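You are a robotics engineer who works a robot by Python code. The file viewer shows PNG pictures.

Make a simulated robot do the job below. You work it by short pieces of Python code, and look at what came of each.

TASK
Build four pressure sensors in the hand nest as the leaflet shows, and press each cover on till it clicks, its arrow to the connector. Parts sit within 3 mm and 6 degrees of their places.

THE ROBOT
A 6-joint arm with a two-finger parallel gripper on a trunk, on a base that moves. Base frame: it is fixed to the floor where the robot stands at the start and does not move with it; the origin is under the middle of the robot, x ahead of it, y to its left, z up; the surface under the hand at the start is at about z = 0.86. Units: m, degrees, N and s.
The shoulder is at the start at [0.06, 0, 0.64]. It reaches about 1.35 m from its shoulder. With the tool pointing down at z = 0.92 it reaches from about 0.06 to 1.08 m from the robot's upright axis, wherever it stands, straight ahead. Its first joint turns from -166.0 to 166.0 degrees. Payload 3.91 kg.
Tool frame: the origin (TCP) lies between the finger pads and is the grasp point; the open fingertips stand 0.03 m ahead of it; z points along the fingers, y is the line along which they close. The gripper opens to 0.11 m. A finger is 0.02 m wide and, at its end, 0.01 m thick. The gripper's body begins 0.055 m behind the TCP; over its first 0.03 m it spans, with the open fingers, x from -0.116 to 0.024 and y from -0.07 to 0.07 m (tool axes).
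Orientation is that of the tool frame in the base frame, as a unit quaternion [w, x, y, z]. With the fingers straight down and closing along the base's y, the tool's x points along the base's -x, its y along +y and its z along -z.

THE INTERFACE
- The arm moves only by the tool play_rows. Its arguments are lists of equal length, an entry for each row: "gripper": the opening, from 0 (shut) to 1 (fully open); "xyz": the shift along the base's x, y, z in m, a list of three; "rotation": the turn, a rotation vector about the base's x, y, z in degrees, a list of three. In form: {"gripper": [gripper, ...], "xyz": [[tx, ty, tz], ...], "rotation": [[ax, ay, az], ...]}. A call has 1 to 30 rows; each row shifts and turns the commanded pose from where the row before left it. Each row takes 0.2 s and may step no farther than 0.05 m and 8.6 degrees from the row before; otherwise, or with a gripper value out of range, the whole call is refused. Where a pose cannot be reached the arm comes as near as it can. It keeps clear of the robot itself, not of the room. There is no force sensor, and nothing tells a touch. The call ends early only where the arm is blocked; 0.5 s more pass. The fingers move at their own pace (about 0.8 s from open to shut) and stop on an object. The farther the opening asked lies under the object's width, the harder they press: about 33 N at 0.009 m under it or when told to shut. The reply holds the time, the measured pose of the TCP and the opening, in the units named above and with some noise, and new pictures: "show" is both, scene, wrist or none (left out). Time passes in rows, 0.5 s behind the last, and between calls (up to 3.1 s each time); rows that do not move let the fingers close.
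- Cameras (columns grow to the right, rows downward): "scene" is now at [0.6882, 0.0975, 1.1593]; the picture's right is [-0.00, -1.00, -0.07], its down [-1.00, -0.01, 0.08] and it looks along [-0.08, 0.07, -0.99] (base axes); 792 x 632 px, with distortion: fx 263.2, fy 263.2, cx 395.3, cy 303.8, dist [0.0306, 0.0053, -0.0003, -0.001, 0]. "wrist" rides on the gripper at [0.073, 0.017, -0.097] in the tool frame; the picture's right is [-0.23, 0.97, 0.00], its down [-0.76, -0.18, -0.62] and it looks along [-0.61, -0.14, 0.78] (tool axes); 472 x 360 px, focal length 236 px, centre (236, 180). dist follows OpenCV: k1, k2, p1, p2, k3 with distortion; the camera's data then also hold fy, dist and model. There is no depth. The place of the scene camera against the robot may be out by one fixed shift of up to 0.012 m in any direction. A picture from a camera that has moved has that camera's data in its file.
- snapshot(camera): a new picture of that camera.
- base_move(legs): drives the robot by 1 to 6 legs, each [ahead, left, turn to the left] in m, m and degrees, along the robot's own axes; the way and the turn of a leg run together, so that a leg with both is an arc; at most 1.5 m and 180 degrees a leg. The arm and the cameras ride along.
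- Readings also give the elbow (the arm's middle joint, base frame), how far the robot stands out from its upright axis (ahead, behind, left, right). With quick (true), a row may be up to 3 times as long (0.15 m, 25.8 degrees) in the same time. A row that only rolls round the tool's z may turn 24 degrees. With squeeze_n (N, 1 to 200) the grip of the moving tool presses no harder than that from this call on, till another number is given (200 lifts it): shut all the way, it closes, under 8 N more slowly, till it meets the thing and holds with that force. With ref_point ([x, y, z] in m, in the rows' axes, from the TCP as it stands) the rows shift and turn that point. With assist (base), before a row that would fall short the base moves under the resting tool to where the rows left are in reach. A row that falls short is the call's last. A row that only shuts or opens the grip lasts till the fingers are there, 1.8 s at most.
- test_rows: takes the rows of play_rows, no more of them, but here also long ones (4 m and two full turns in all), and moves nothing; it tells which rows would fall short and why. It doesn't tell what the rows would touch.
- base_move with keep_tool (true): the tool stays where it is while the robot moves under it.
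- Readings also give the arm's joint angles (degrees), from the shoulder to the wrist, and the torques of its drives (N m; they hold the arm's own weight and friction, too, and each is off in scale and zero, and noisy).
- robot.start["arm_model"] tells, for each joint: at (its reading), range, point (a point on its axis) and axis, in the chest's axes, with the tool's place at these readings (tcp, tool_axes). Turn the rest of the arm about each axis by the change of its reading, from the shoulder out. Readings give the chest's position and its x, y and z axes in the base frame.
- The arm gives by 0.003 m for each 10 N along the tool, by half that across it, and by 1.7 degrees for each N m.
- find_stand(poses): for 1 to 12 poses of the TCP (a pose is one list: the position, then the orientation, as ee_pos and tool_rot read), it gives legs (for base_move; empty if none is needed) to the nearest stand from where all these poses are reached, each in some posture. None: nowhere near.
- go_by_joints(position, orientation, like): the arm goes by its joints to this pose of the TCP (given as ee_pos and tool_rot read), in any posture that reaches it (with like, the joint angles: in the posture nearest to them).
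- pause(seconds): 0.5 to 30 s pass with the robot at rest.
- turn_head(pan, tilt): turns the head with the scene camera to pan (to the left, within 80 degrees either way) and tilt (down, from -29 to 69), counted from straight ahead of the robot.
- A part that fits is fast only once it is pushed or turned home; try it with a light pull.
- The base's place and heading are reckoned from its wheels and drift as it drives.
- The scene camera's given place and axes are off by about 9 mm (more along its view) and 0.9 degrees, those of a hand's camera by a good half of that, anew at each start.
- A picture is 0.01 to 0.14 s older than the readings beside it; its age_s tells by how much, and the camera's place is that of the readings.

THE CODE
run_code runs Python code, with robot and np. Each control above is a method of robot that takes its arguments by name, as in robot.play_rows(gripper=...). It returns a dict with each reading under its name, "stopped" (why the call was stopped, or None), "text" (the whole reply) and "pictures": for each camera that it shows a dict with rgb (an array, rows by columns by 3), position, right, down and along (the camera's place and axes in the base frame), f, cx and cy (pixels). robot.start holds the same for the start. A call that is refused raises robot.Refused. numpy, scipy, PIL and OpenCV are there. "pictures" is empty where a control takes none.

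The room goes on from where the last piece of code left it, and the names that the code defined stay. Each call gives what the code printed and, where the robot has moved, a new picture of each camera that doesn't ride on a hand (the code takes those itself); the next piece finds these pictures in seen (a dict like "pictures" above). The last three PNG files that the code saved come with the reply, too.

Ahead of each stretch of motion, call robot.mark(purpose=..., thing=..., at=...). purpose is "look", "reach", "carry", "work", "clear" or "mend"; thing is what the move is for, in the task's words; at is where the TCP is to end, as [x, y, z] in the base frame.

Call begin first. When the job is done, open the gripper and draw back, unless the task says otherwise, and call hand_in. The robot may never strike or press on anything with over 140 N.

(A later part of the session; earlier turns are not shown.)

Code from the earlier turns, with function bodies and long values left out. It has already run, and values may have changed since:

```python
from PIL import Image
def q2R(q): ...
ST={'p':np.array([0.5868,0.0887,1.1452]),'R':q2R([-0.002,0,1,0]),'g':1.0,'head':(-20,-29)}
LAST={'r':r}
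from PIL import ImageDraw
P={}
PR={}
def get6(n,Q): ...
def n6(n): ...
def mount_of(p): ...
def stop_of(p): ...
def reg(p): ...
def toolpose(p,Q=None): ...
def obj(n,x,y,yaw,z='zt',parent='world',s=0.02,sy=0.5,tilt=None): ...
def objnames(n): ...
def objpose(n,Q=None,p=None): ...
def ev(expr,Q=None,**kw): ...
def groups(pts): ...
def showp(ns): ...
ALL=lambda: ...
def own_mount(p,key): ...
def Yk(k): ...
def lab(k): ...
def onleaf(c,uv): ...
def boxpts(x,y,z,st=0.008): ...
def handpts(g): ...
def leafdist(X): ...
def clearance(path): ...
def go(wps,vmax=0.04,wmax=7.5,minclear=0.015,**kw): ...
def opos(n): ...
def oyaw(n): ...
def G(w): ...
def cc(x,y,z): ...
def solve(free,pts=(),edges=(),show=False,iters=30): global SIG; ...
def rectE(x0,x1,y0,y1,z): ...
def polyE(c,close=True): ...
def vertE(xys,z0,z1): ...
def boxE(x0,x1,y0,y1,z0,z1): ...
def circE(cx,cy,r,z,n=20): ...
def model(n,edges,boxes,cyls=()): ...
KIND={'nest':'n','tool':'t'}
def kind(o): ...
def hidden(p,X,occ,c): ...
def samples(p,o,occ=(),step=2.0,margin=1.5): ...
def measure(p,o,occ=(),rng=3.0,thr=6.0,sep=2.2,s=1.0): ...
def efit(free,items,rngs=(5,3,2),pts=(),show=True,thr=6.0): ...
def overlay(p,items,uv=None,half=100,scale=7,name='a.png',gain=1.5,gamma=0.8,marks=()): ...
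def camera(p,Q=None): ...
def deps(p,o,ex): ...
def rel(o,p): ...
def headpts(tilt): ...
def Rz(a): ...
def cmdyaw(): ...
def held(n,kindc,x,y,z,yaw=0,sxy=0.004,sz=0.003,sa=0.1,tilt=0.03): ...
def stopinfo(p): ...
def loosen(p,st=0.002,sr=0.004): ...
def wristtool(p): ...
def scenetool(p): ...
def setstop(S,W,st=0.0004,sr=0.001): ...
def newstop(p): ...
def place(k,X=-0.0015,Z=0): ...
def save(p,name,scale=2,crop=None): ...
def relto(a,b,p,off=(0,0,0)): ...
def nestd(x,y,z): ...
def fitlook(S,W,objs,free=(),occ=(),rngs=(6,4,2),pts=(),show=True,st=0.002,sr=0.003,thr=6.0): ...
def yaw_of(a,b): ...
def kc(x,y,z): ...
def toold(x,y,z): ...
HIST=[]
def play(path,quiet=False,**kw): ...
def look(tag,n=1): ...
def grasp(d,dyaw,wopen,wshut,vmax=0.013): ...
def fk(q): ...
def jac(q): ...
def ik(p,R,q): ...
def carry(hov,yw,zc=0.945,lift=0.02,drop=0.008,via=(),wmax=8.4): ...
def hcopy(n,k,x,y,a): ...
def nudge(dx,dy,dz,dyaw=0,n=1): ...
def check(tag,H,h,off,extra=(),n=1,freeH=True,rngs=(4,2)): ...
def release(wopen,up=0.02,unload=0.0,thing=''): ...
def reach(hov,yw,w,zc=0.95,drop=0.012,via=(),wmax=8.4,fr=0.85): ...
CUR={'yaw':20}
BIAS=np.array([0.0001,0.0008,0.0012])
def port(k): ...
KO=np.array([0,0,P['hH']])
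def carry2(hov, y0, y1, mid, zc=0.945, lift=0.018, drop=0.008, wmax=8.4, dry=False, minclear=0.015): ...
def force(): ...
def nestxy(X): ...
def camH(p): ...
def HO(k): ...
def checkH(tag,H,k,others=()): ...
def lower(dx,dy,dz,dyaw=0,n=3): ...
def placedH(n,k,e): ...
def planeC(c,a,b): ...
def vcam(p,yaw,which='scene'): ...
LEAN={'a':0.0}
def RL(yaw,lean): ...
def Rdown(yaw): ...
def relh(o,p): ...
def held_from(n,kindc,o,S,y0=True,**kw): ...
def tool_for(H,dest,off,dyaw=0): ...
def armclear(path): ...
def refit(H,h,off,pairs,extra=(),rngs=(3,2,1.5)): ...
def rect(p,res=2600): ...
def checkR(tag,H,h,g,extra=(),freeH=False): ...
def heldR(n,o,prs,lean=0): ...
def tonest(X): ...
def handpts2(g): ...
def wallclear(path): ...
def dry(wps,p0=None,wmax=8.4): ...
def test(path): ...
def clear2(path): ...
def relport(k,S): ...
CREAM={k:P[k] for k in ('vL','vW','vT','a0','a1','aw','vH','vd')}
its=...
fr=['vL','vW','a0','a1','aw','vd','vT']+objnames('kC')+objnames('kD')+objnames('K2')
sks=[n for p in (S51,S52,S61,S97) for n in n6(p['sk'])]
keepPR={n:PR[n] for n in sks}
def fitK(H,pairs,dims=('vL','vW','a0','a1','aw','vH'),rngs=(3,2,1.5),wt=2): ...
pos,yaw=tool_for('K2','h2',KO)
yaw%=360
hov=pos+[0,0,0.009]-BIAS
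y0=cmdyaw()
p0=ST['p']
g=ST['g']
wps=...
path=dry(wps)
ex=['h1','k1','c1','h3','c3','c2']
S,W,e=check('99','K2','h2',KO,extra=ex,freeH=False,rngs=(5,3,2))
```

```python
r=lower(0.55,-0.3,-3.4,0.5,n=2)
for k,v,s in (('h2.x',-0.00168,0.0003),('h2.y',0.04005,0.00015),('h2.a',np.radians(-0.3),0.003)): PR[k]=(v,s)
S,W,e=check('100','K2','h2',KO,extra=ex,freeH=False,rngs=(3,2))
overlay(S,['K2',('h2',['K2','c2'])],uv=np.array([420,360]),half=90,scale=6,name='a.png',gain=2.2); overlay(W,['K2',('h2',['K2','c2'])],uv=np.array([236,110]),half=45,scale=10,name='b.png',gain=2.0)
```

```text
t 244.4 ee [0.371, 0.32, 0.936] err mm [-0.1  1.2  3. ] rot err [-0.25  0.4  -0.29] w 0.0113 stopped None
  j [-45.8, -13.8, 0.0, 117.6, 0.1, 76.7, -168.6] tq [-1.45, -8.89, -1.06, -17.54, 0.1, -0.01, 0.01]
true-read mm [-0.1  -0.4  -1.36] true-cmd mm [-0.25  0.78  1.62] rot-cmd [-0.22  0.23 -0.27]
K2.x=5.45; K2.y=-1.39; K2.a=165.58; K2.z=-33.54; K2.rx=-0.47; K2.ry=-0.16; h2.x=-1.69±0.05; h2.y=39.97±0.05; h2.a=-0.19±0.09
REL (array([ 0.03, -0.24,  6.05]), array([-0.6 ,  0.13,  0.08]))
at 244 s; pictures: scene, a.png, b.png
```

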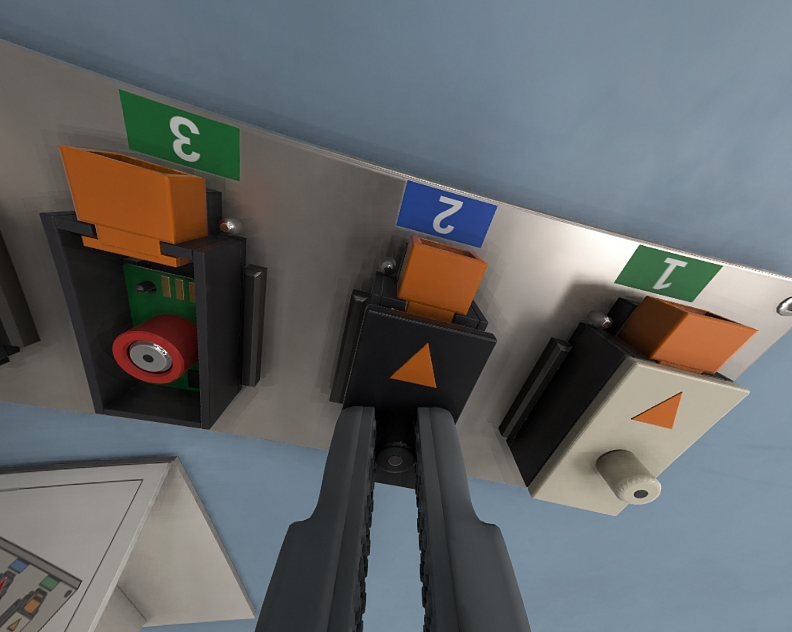

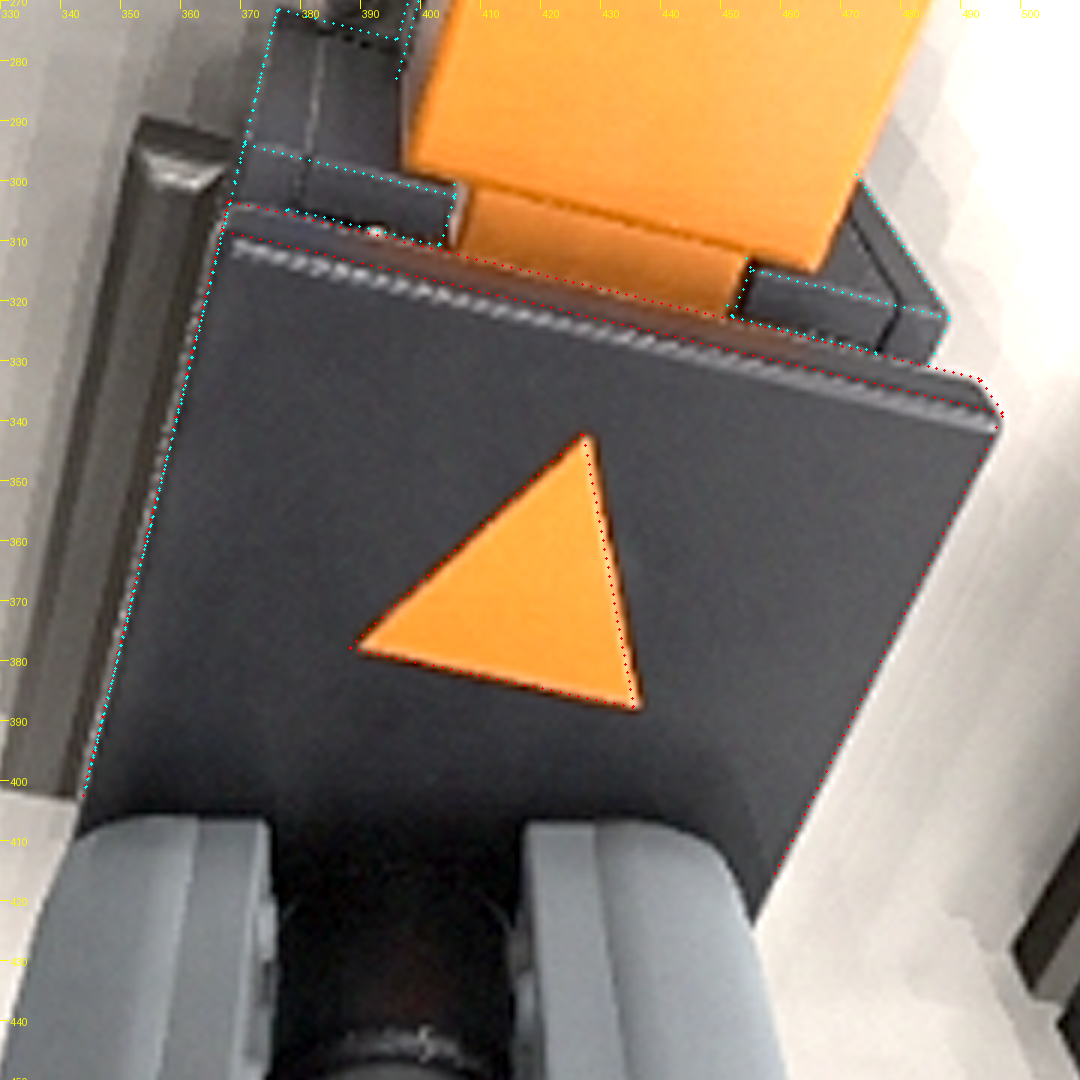

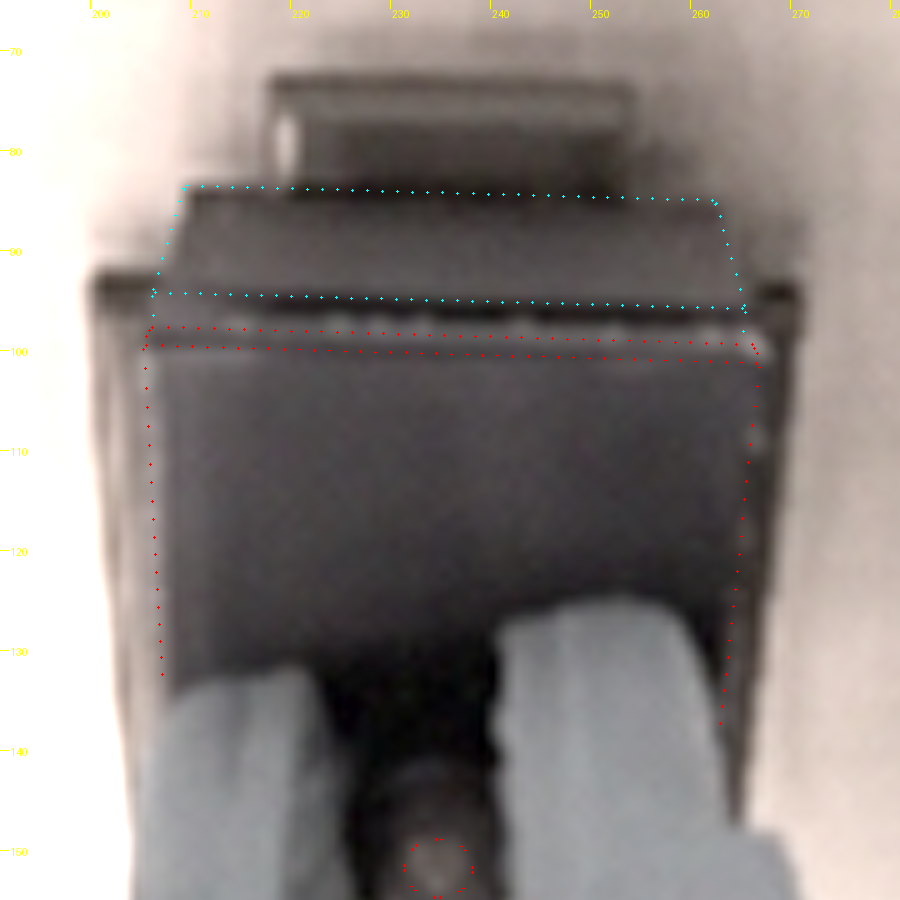

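```python
TQ0=np.array(LAST['r']['joint torques'])
r=lower(0,0.1,-3.6,0,n=3)
S,W,e=check('101','K2','h2',KO,extra=ex,freeH=False,rngs=(3,2)); print(force())
overlay(S,['K2',('h2',['K2','c2'])],uv=np.array([420,360]),half=90,scale=6,name='a.png',gain=2.2)
```

```text
t 245.3 ee [0.3716, 0.3192, 0.9316] err mm [0.5 0.3 2.2] rot err [-0.25  0.4  -0.29] w 0.0113 stopped None
  j [-45.8, -13.8, 0.0, 117.9, 0.1, 76.3, -168.6] tq [-0.73, -9.18, -0.59, -16.93, 0.19, -0.02, -0.02]
true-read mm [-0.74  0.23 -0.44] true-cmd mm [-0.25  0.52  1.73] rot-cmd [-0.21  0.24 -0.27]
K2.x=5.45; K2.y=-1.39; K2.a=165.58; K2.z=-33.54; K2.rx=-0.47; K2.ry=-0.16; h2.x=-1.85±0.06; h2.y=39.90±0.05; h2.a=-0.31±0.10
REL (array([ 0.1 , -0.3 ,  2.56]), array([-0.59,  0.13,  0.2 ]))
0.41164093520087597
at 245 s; pictures: scene, a.png
```

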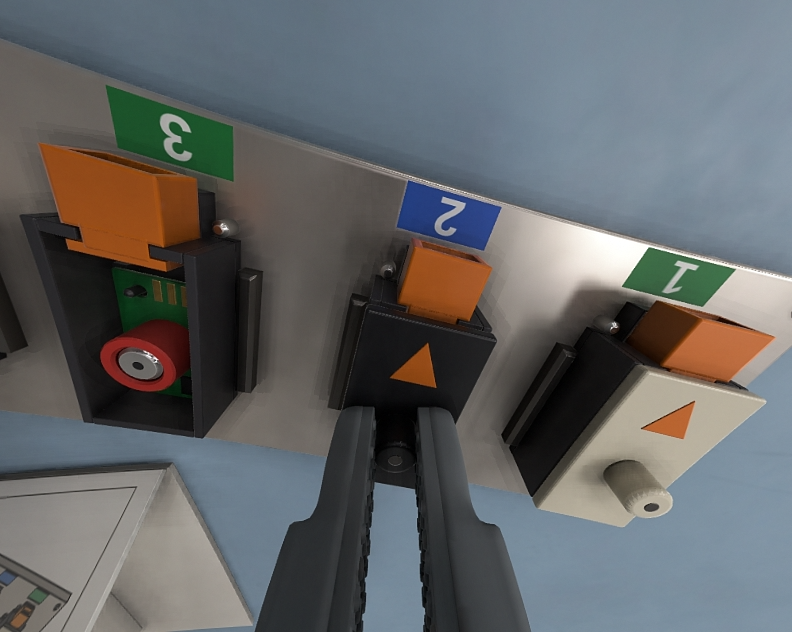

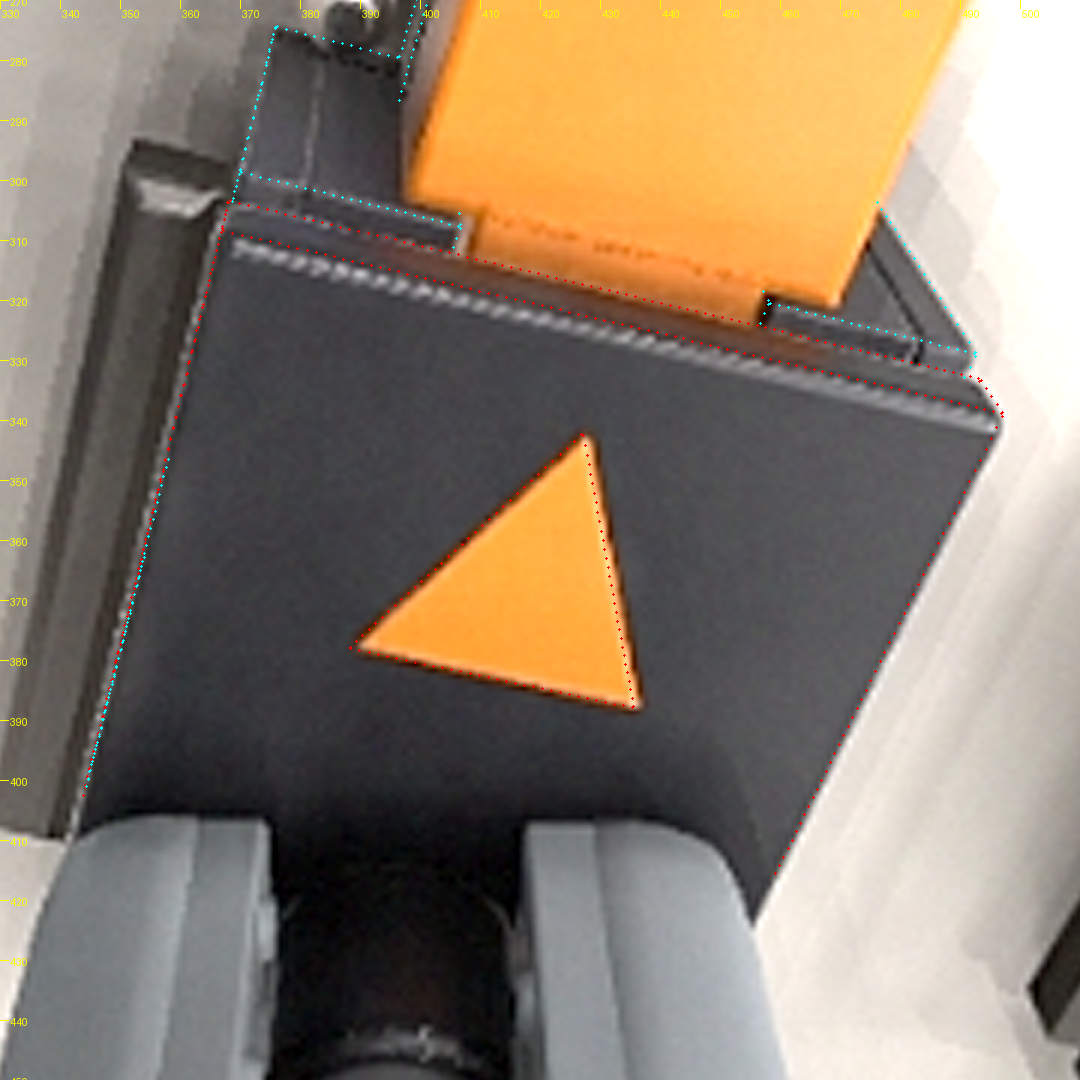

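```python
robot.mark(purpose="work",thing="black cover on housing 2: press till it clicks",at=list(ST['p']-[0,0,0.002]))
r=lower(0,0,-12,0,n=5); print('force',force())
S,W,e=check('102','K2','h2',KO,extra=ex,freeH=False,rngs=(3,2))
overlay(S,['K2',('h2',['K2','c2'])],uv=np.array([420,360]),half=90,scale=6,name='a.png',gain=2.2)
```

```text
t 246.5 ee [0.371, 0.3191, 0.9297] err mm [-0.1  0.2 12.3] rot err [-0.14  0.44 -0.18] w 0.0113 stopped None
  j [-45.8, -13.7, 0.0, 118.1, 0.2, 75.9, -168.7] tq [0.15, 4.06, -1.08, -6.58, -0.07, -0.51, -0.03]
force 23.841041013181943
true-read mm [-0.31  0.3  -0.3 ] true-cmd mm [-0.42  0.49 11.97] rot-cmd [-0.03  0.17 -0.24]
K2.x=5.45; K2.y=-1.39; K2.a=165.58; K2.z=-33.54; K2.rx=-0.47; K2.ry=-0.16; h2.x=-1.47±0.06; h2.y=39.98±0.05; h2.a=-0.16±0.10
REL (array([-0.37, -0.27,  0.79]), array([-0.45,  0.  ,  0.07]))
at 246 s; pictures: scene, a.png
```

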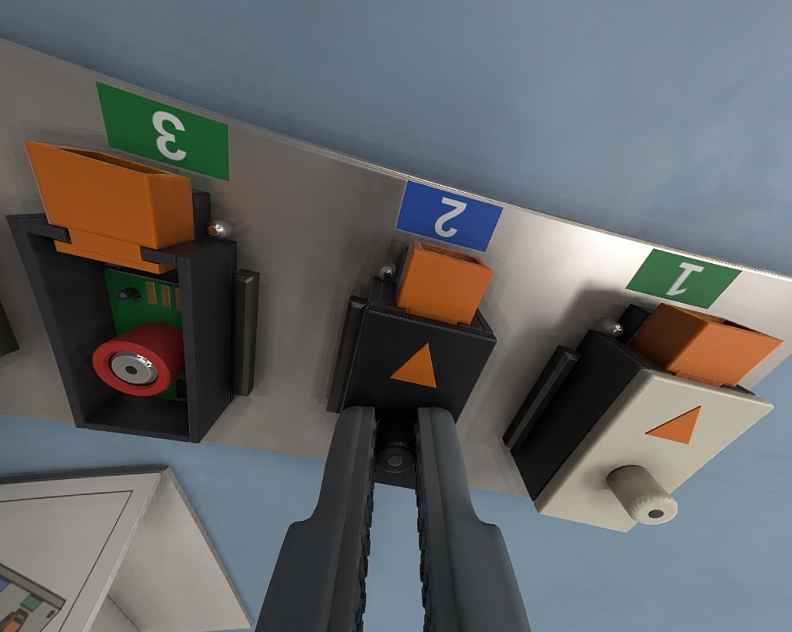

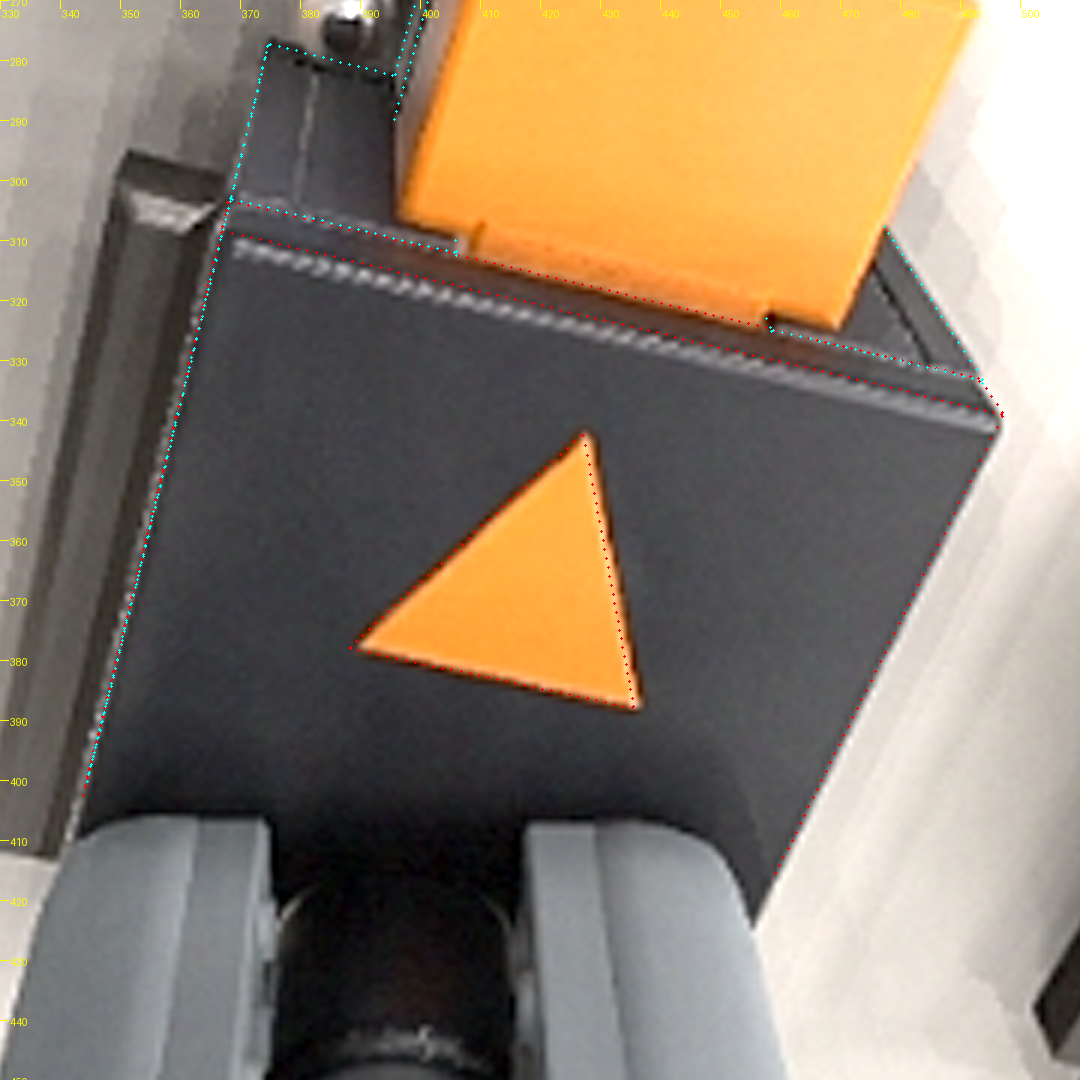

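```python
robot.mark(purpose="work",thing="black cover on housing 2: light pull to check",at=list(ST['p']+[0,0,0.0137]))
r=lower(0,0,13.7,0,n=4); print('force',force())
S,W=look('103')
fitlook(S,W,['nest'],[],['h2','K2','nest']+ex,rngs=(4,2),show=False); print(relto('K2','h2',S,KO))
im=np.hstack([np.clip(p['rgb'][225:365,335:515]*1.7,0,255) for p in (S102,S103)]); save(im,'a.png',4)
im=np.hstack([np.clip(p['rgb'][60:130,190:285]*1.7,0,255) for p in (W102,W103)]); save(im,'b.png',7)
```

```text
t 247.7 ee [0.3708, 0.3199, 0.9331] err mm [-0.3  1.   2. ] rot err [-0.42  0.59 -0.18] w 0.0113 stopped None
  j [-45.8, -13.6, 0.0, 117.7, 0.3, 76.6, -168.8] tq [-0.69, -9.69, -0.38, -18.59, -0.08, -0.44, 0.0]
force -1.8863125248305257
true-read mm [ 0.14 -0.19 -0.33] true-cmd mm [-0.17  0.79  1.65] rot-cmd [-0.27  0.39 -0.24]
(array([-0.2 , -0.16,  4.2 ]), array([-0.59,  0.29,  0.08]))
at 248 s; pictures: scene, a.png, b.png
```

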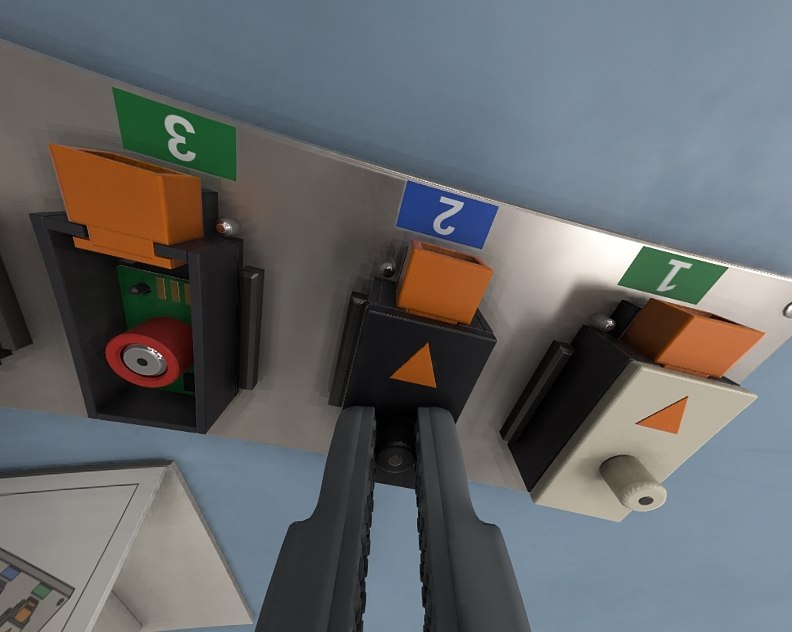

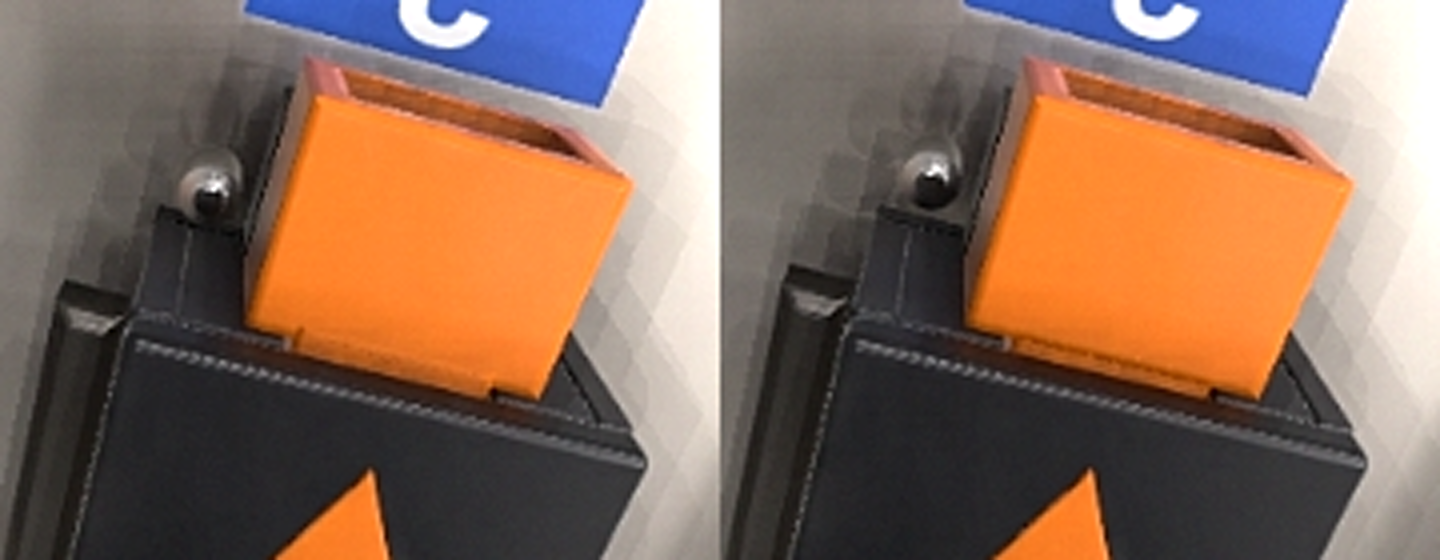

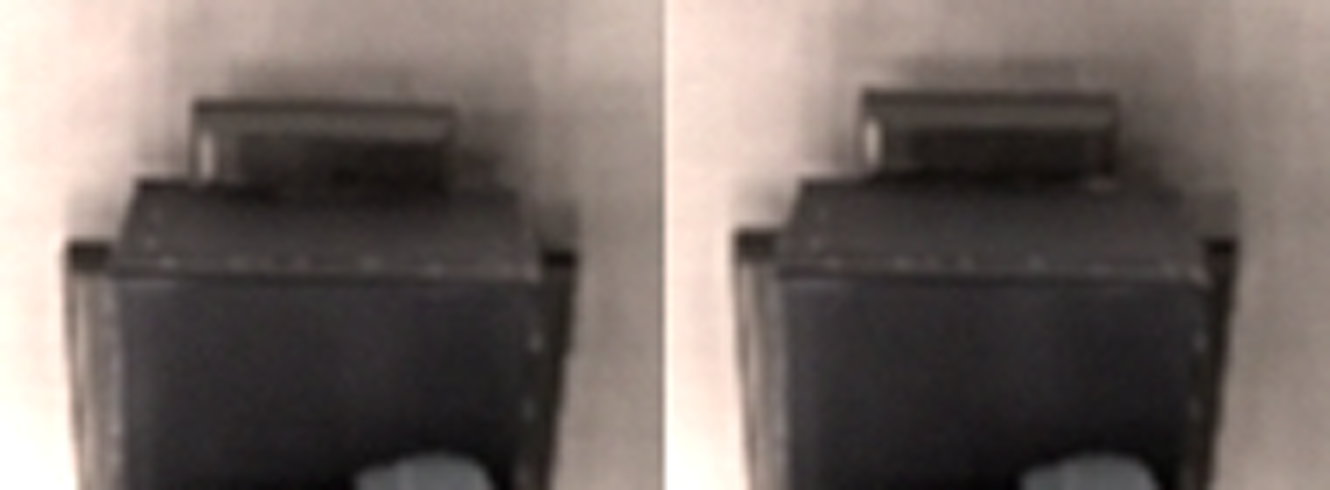

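```python
robot.mark(purpose="work",thing="sensor 2: set back into the nest",at=list(ST['p']-[0,0,0.0034]))
r=lower(0,0,-4.4,0,n=2)
S,W,e=check('104','K2','h2',KO,extra=ex,freeH=False,rngs=(3,2)); print(force())
KIND['k2']='k'; obj('k2',0,0,0,z=(KO[2]+0.0007,0.001),parent='h2',s=0.001,sy=0.02)
yw=oyaw('kD'); ln=11; g=G(0.024)
hov=port('kD')+Rz(yw).apply([0.005,0,0.055])-BIAS
p0=ST['p']+[0,0,0.0005+0.02]; y0=cmdyaw()%360
wps=[(p0+[0.01,0.006,0.003],RL(y0-4,0),G(0.02)),([0.46,0.42,0.953],RL(178,4),g),([0.56,0.50,0.944],RL(152,9),g),([0.65,0.505,0.93],RL(yw,ln),g),(hov+[-0.014,0.01,0.004],RL(yw,ln),g,0.025),(hov,RL(yw,ln),g,0.012)]
path=dry(wps,p0); q=[(hov-[0,0,0.02],RL(yw,ln),g)]; print(armclear(q),wallclear(q),clearance(q)); test(path)
```

```text
t 248.5 ee [0.3702, 0.3182, 0.9298] err mm [-0.9 -0.7  3.1] rot err [-0.17  0.55 -0.18] w 0.0113 stopped None
  j [-45.8, -13.8, 0.0, 118.0, 0.1, 76.1, -168.6] tq [-0.89, -7.97, -1.2, -16.24, 0.05, 0.06, -0.01]
true-read mm [ 0.57  1.34 -0.11] true-cmd mm [-0.35  0.62  2.96] rot-cmd [-0.2   0.24 -0.25]
K2.x=5.45; K2.y=-1.39; K2.a=165.58; K2.z=-33.54; K2.rx=-0.47; K2.ry=-0.16; h2.x=-1.61±0.06; h2.y=39.95±0.05; h2.a=-0.24±0.09
REL (array([-0.19, -0.22,  1.09]), array([-0.58,  0.12,  0.14]))
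2.2701023927991857
14 rows; leaflet [79, 67, 59, 55, 56, 58, 64, 77, 81, 92, 104, 102, 98, 96]
arm 0.091 wall 0.050
0.09009974382838482 0.05017915825325431 0.10021614874529003
every row is in reach
at 248 s; pictures: scene
```

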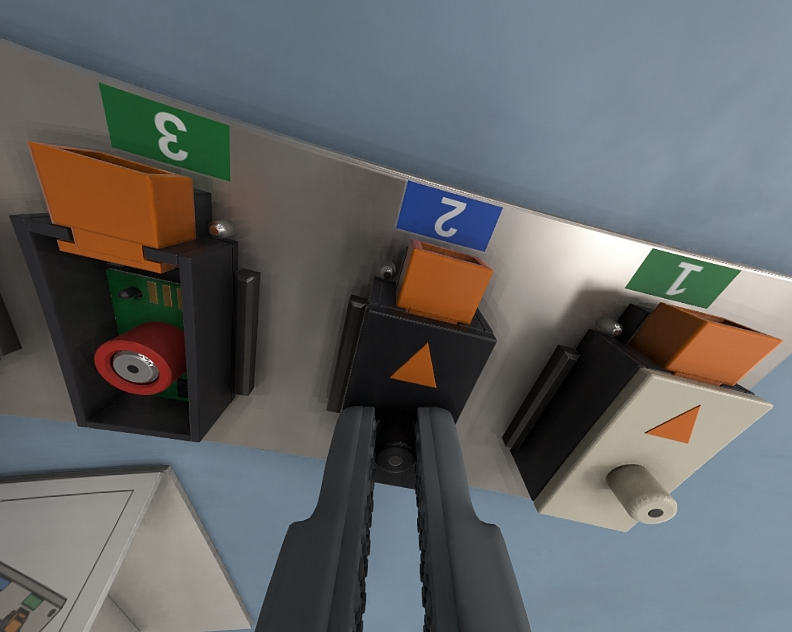

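```python
release(0.02,up=0.02,unload=0.0005,thing='black cover on sensor 2')
robot.mark(purpose="reach",thing="black cover for place 4",at=[hov[0],hov[1],port('kD')[2]+0.035])
r=go(wps,wmax=8.4); CUR['yaw']=yw; LEAN['a']=ln
S,W=look('105')
fitlook(S,W,['kD'],['kD'],['kD'],rngs=(8,5,3,2))
print(relh('kD',S),relport('kD',S))
overlay(S,['kD'],half=120,scale=4,name='a.png'); overlay(W,['kD'],half=80,scale=6,name='b.png')
```

```text
rows 14 leaflet clearance 0.056
t 253.6 ee [0.695, 0.4774, 0.9189] err mm [0.2 1.  0.8] rot err [ 0.02  0.12 -0.18] w 0.0237 stopped None
  j [-39.8, 18.9, 0.0, 82.3, -11.1, 76.9, -97.9] tq [-0.68, -44.92, -0.94, -16.76, -0.1, -0.13, -0.01]
   S105 kD edges 244 rms 0.47 med 0.30
   W105 kD edges 170 rms 0.38 med 0.27
true-read mm [0.18 0.54 0.29] true-cmd mm [0.38 1.53 1.12] rot-cmd [ 0.03  0.05 -0.13]
(array([-11.49,   0.34, -54.92]), np.float64(-0.41)) [ -6.     0.3  -54.92]
at 254 s; pictures: scene, a.png, b.png
```

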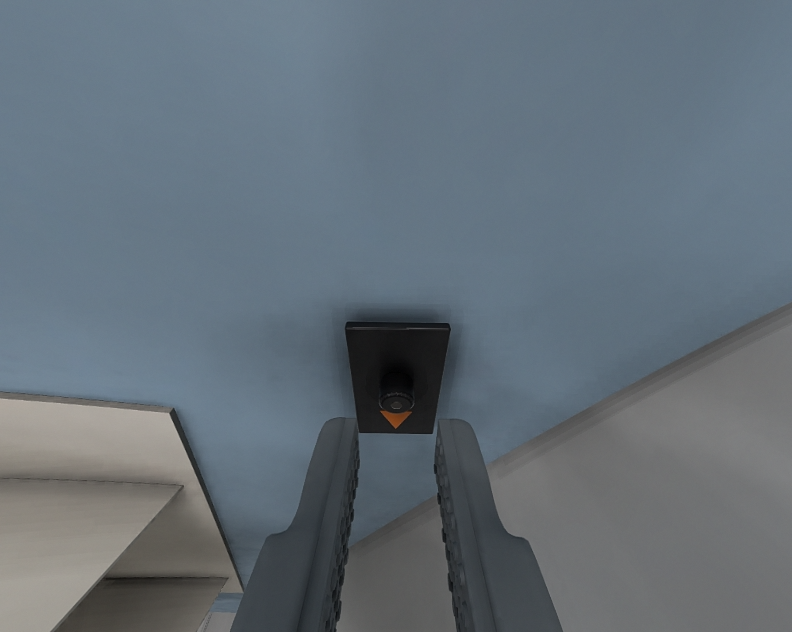

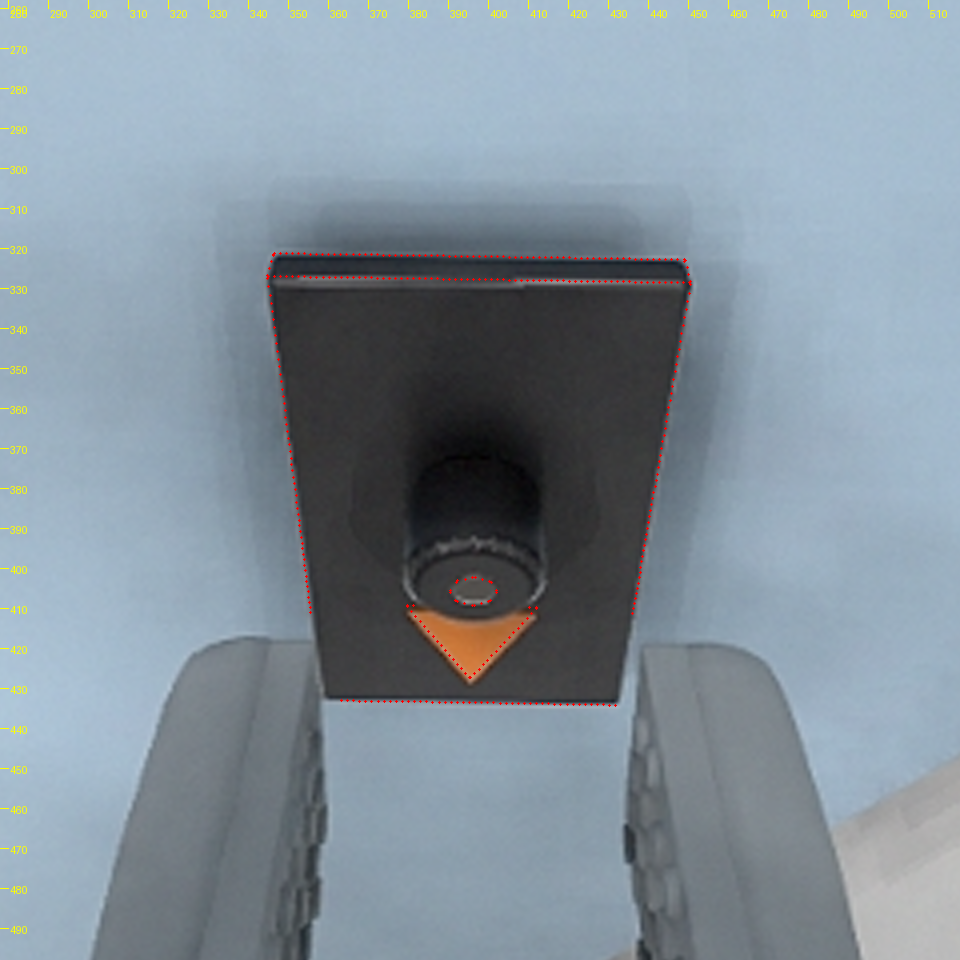

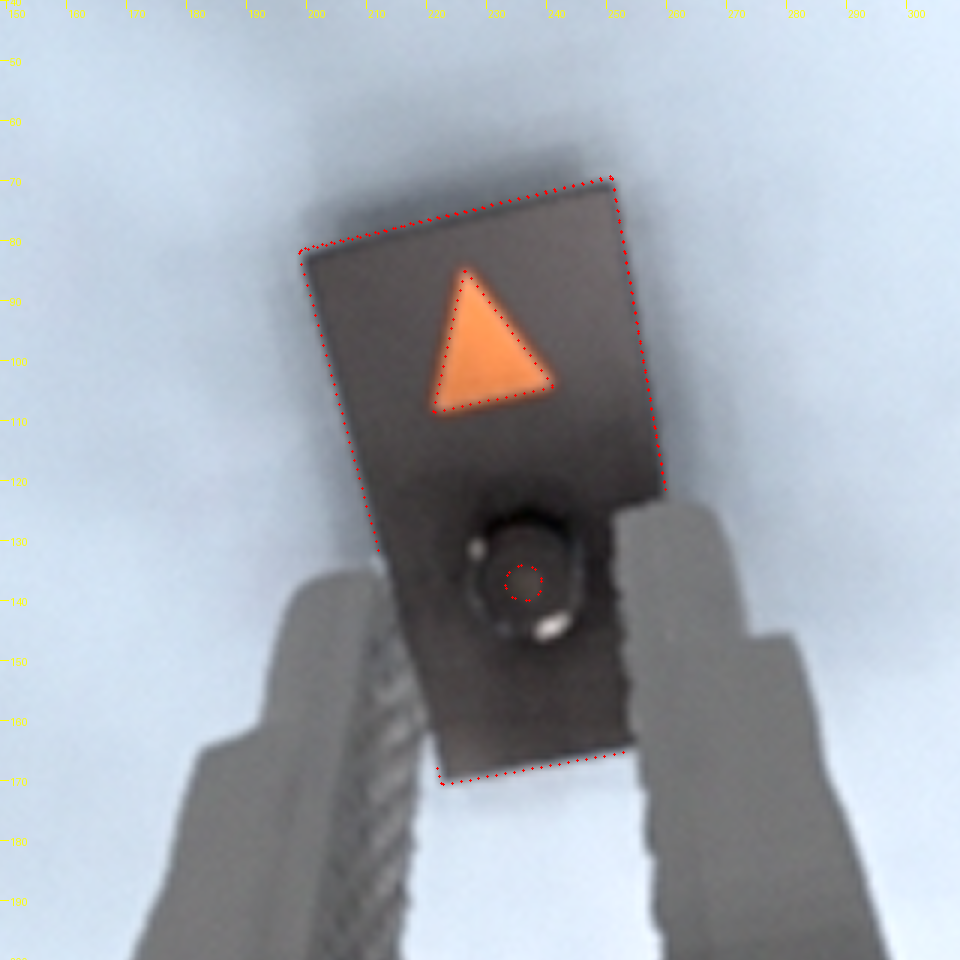

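```python
d=relport('kD',S)
r=grasp(((d[0]+5)*0.6,d[1]*0.5,d[2]+35.6),0,0.021,0.0)
assert 0.010<r['width']<0.0135
S,W=look('106')
held_from('K4','k','kD',S); showp(objnames('K4'))
fitlook(S,W,['K4'],['K4'],['K4'],rngs=(6,4,2)); showp(objnames('K4'))
fitK('K4',[(S,W)],dims=('vL','vW')); print(relto('K4','world',S),relh('K4',S),relport('K4',S))
overlay(S,['K4'],half=130,scale=4,name='a.png'); overlay(W,['K4'],half=70,scale=7,name='b.png')
pos,yaw=tool_for('K4','h4',KO); print(pos,yaw)
hov=pos+[0,0,0.009]-BIAS; y0=cmdyaw(); p0=ST['p']; g=ST['g']
wps=[(p0+[-0.002,0.002,0.016],ST['R'],g,0.02),(p0+[-0.03,0.018,0.038],Rdown(y0),g),([0.56,0.475,0.95],Rdown(128),g),([0.45,0.39,0.96],Rdown(100),g),([0.405,0.27,0.96],Rdown(55),g),([hov[0]-0.008,hov[1]+0.02,0.955],Rdown(yaw+4),g),(hov+[0,0,0.008],Rdown(yaw),g,0.02),(hov,Rdown(yaw),g,0.008)]
path=dry(wps); print([int(1e3*clear2([q])) for q in path], clearance([(pos-[0,0,0.002],Rdown(yaw),g)]))
```

```text
t 255.6 ee [0.6957, 0.4783, 0.9003] err mm [0.5 2.4 1.6] rot err [-0.09  0.17 -0.05] w 0.0115 stopped None
  j [-39.7, 19.2, 0.0, 83.8, -11.2, 75.2, -97.6] tq [-0.62, -45.53, -0.59, -17.31, -0.02, -0.14, -0.08]
K4.x=-3.76; K4.y=0.03; K4.a=-0.52; K4.z=-37.10; K4.rx=-0.12; K4.ry=-10.98
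   S106 K4 edges 180 rms 0.63 med 0.41
   W106 K4 edges 166 rms 0.34 med 0.26
true-read mm [-0.08 -0.98 -0.33] true-cmd mm [0.46 1.4  1.22] rot-cmd [-0.15  0.15 -0.05]
K4.x=-4.04±0.08; K4.y=0.14±0.06; K4.a=-0.75±0.14; K4.z=-37.00±0.08; K4.rx=0.68±0.28; K4.ry=-10.77±0.10
   S106 K4 edges 178 rms 0.57 med 0.44
   W106 K4 edges 108 rms 0.26 med 0.16
   W106 K4 edges 108 rms 0.26 med 0.16
K4.x=-4.20±0.12; K4.y=0.14±0.05; K4.a=-0.76±0.11; K4.z=-37.16±0.11; K4.rx=0.64±0.26; K4.ry=-10.50±0.18; vL=66.18±0.32; vW=35.42±0.11
(array([704.03, 469.92, 864.29]), array([ -0.27,   1.08, 139.24])) (array([-11.2 ,   0.28, -35.68]), np.float64(-0.85)) [ -5.71   0.2  -35.72]
[0.43117556 0.17200133 0.93075953] 21.406903476048846
21 rows; leaflet [98, 102, 79, 57, 58, 58, 53, 68, 90, 77, 67, 57, 47, 31, 18, 19, 33, 37, 32, 27, 25]
arm 0.091 wall 0.051
[98, 102, 79, 57, 58, 58, 53, 68, 90, 77, 75, 75, 65, 49, 31, 20, 33, 37, 33, 31, 29] 0.020549669382990167
at 256 s; pictures: scene, a.png, b.png
```

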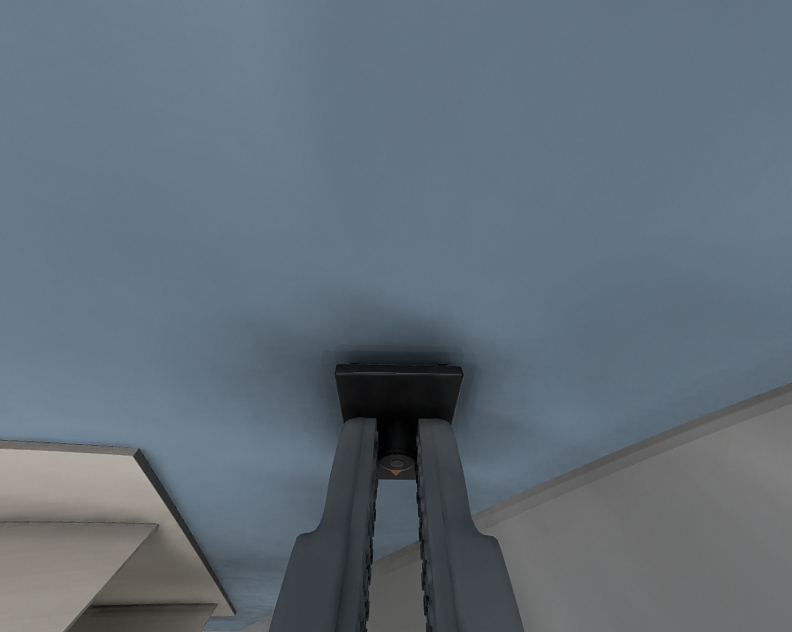

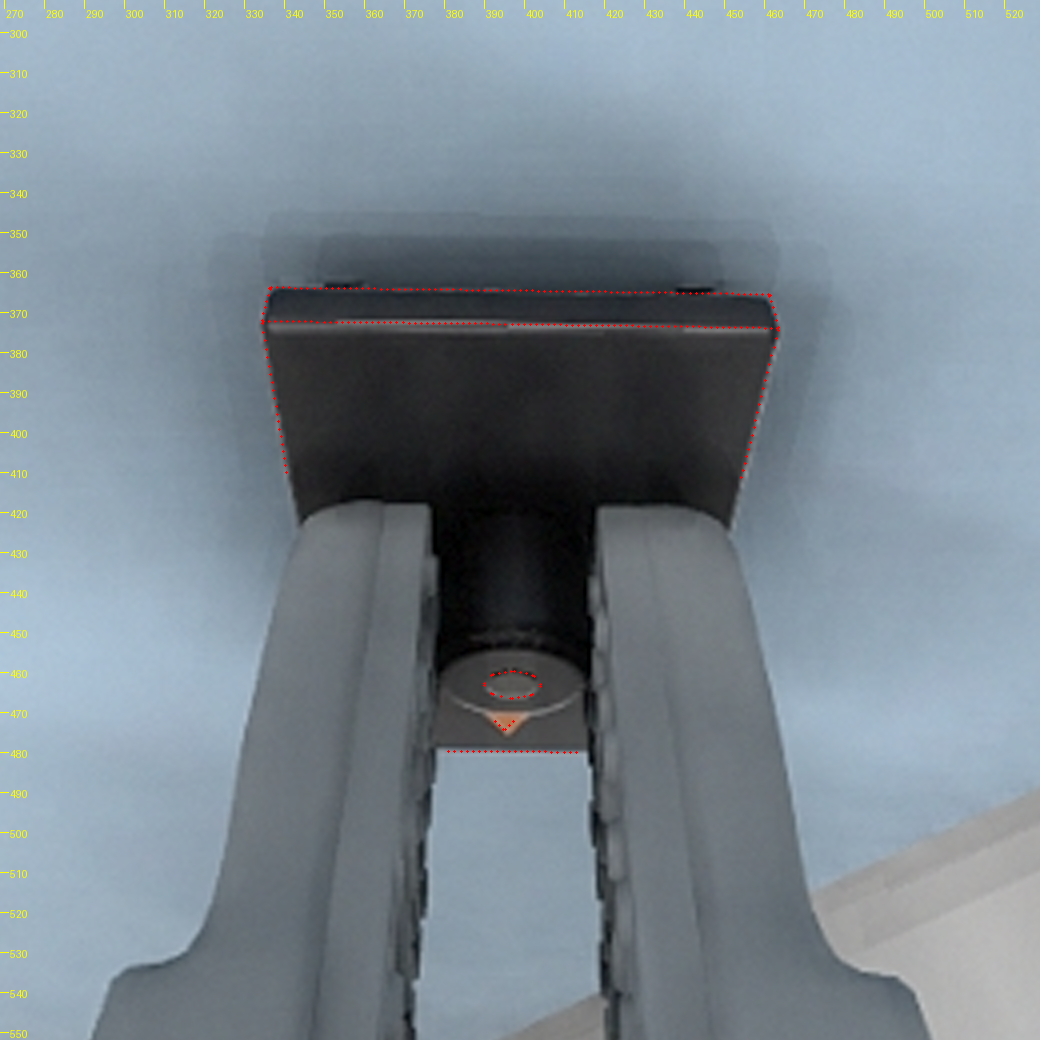

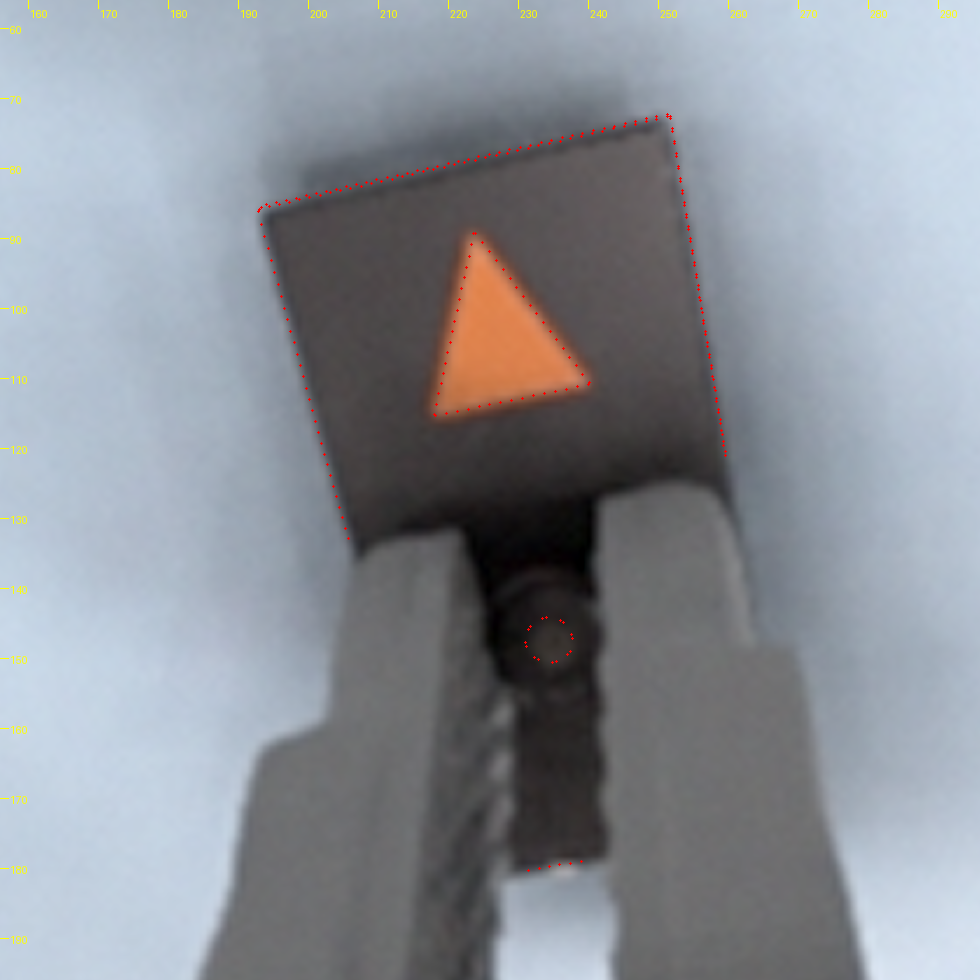

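```python
def nearest(q,f=handpts):
    p,R,g=q; H=f(g); X=R.apply(H)+p; d=leafdist(X); i=d.argmin(); return round(float(d[i]),4),H[i].round(3),X[i].round(3)
q=(pos-[0,0,0.002],Rdown(yaw),g); print(nearest(q),nearest(q,handpts2))
cl=np.array([clearance([h]) for h in HIST])
for i in np.argsort(cl)[:12]: print(i,HIST[i][0].round(3),round(np.degrees(np.arctan2(*(-HIST[i][1].as_matrix()[[1,0],0])))),nearest(HIST[i]))
# side view of the hand model
H=handpts2(g); im=Image.new('RGB',(700,800),'white'); dr=ImageDraw.Draw(im)
for h in H: x,y=400-h[0]*2000-100,700+h[2]*2000; dr.ellipse([x-1,y-1,x+1,y+1],fill='black')
c=q2R(S['q']).inv().apply(camera(S)['position']-S['ee']); x,y=300-c[0]*2000,700+c[2]*2000; dr.ellipse([x-5,y-5,x+5,y+5],fill='red'); im.save('a.png')
print(LAST['r']['stands out'],LAST['r']['ee_pos'],(ST['R'].apply(H)+ST['p'])[:,1].max(),(ST['R'].apply(H)+ST['p'])[:,0].max())
```

```text
(0.0205, array([-0.146,  0.08 , -0.152]), array([0.562, 0.309, 1.05 ])) (0.0242, array([-0.146,  0.062, -0.152]), array([0.569, 0.293, 1.05 ]))
213 [ 0.807 -0.129  0.898] -138 (0.0149, array([ 0.03 , -0.059, -0.055]), array([ 0.79 , -0.065,  0.953]))
214 [ 0.807 -0.129  0.898] -138 (0.0149, array([ 0.03 , -0.059, -0.055]), array([ 0.79 , -0.065,  0.953]))
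215 [ 0.807 -0.129  0.898] -138 (0.0149, array([ 0.03 , -0.059, -0.055]), array([ 0.79 , -0.065,  0.953]))
744 [0.501 0.385 0.928] 33 (0.0168, array([-0.071, -0.08 , -0.187]), array([0.604, 0.356, 1.115]))
212 [ 0.808 -0.129  0.905] -138 (0.0172, array([ 0.03 , -0.059, -0.055]), array([ 0.791, -0.065,  0.96 ]))
216 [ 0.807 -0.129  0.907] -138 (0.0179, array([ 0.03 , -0.059, -0.055]), array([ 0.79 , -0.065,  0.962]))
745 [0.525 0.389 0.921] 33 (0.0181, array([-0.064, -0.08 , -0.19 ]), array([0.623, 0.356, 1.111]))
211 [ 0.808 -0.13   0.917] -138 (0.0222, array([ 0.03 , -0.059, -0.055]), array([ 0.791, -0.066,  0.972]))
524 [ 0.886 -0.105  0.918] -85 (0.0228, array([ 0.1  , -0.015, -0.14 ]), array([ 0.864, -0.022,  1.068]))
746 [0.531 0.389 0.917] 33 (0.0233, array([-0.064, -0.08 , -0.19 ]), array([0.629, 0.357, 1.107]))
743 [0.467 0.374 0.937] 32 (0.0241, array([-0.105, -0.08 , -0.171]), array([0.598, 0.36 , 1.108]))
643 [ 0.711 -0.135  0.892] -88 (0.0246, array([ 0.1 ,  0.05, -0.08]), array([ 0.757, -0.033,  0.972]))
[0.745, 0.305, 0.586, 0.305] [0.6957, 0.4783, 0.9003] 0.6338612992402876 0.7683780686496297
at 256 s; pictures: a.png
```

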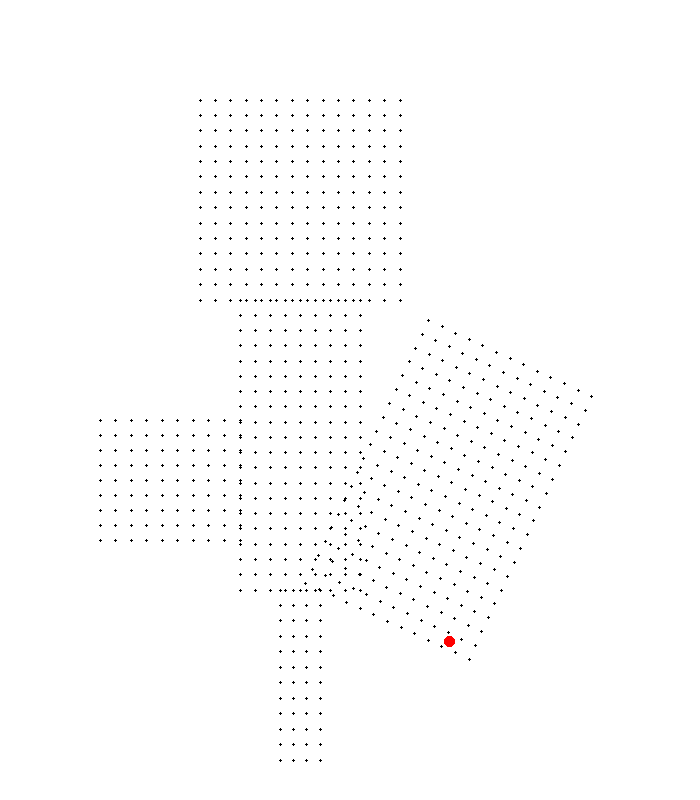

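```python
wps=[(p0+[-0.002,0.002,0.016],ST['R'],g,0.02),(p0+[-0.03,0.018,0.038],Rdown(y0),g),([0.56,0.475,0.952],Rdown(128),g),([0.45,0.39,0.963],Rdown(100),g),([0.395,0.27,0.963],Rdown(55),g),([hov[0]-0.014,hov[1]+0.02,0.956],Rdown(yaw+4),g),(hov+[0,0,0.008],Rdown(yaw),g,0.02),(hov,Rdown(yaw),g,0.008)]
robot.mark(purpose="carry",thing="black cover onto housing 4",at=list(pos))
r=go(wps,wmax=8.4,minclear=0.02); CUR['yaw']=yaw
print(r['stands out'])
ex=['h3','c3','c4']
for k,v,s in (('h4.x',-0.0016,0.0004),('h4.y',-0.1197,0.0003),('h4.a',np.radians(0.4),0.006)): PR[k]=(v,s)
S,W,e=check('107','K4','h4',KO,extra=ex,freeH=False,rngs=(5,3,2))
overlay(S,['K4',('h4',['K4','c4'])],uv=np.array([415,390]),half=110,scale=5,name='a.png',gain=2.0); overlay(W,['K4',('h4',['K4','c4'])],uv=np.array([230,120]),half=70,scale=7,name='b.png')
```

```text
rows 21 leaflet clearance 0.026
t 260.9 ee [0.4297, 0.17, 0.9405] err mm [-1.4 -1.2  1.9] rot err [ 0.12 -0.11  0.01] w 0.0115 stopped None
  j [-24.6, -13.9, 0.0, 117.5, 0.6, 87.2, 3.2] tq [-1.26, -7.98, -1.11, -16.65, 0.22, 0.03, -0.09]
[0.563, 0.305, 0.305, 0.305]
true-read mm [ 2.06  1.88 -0.69] true-cmd mm [0.69 0.68 1.25] rot-cmd [ 0.12 -0.18  0.  ]
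K4.x=-4.20; K4.y=0.14; K4.a=-0.76; K4.z=-37.16; K4.rx=0.64; K4.ry=-10.50; h4.x=-1.31±0.09; h4.y=-120.05±0.09; h4.a=0.44±0.14
REL (array([0.6 , 0.12, 9.01]), array([0.54, 0.28, 0.  ]))
at 261 s; pictures: scene, a.png, b.png
```

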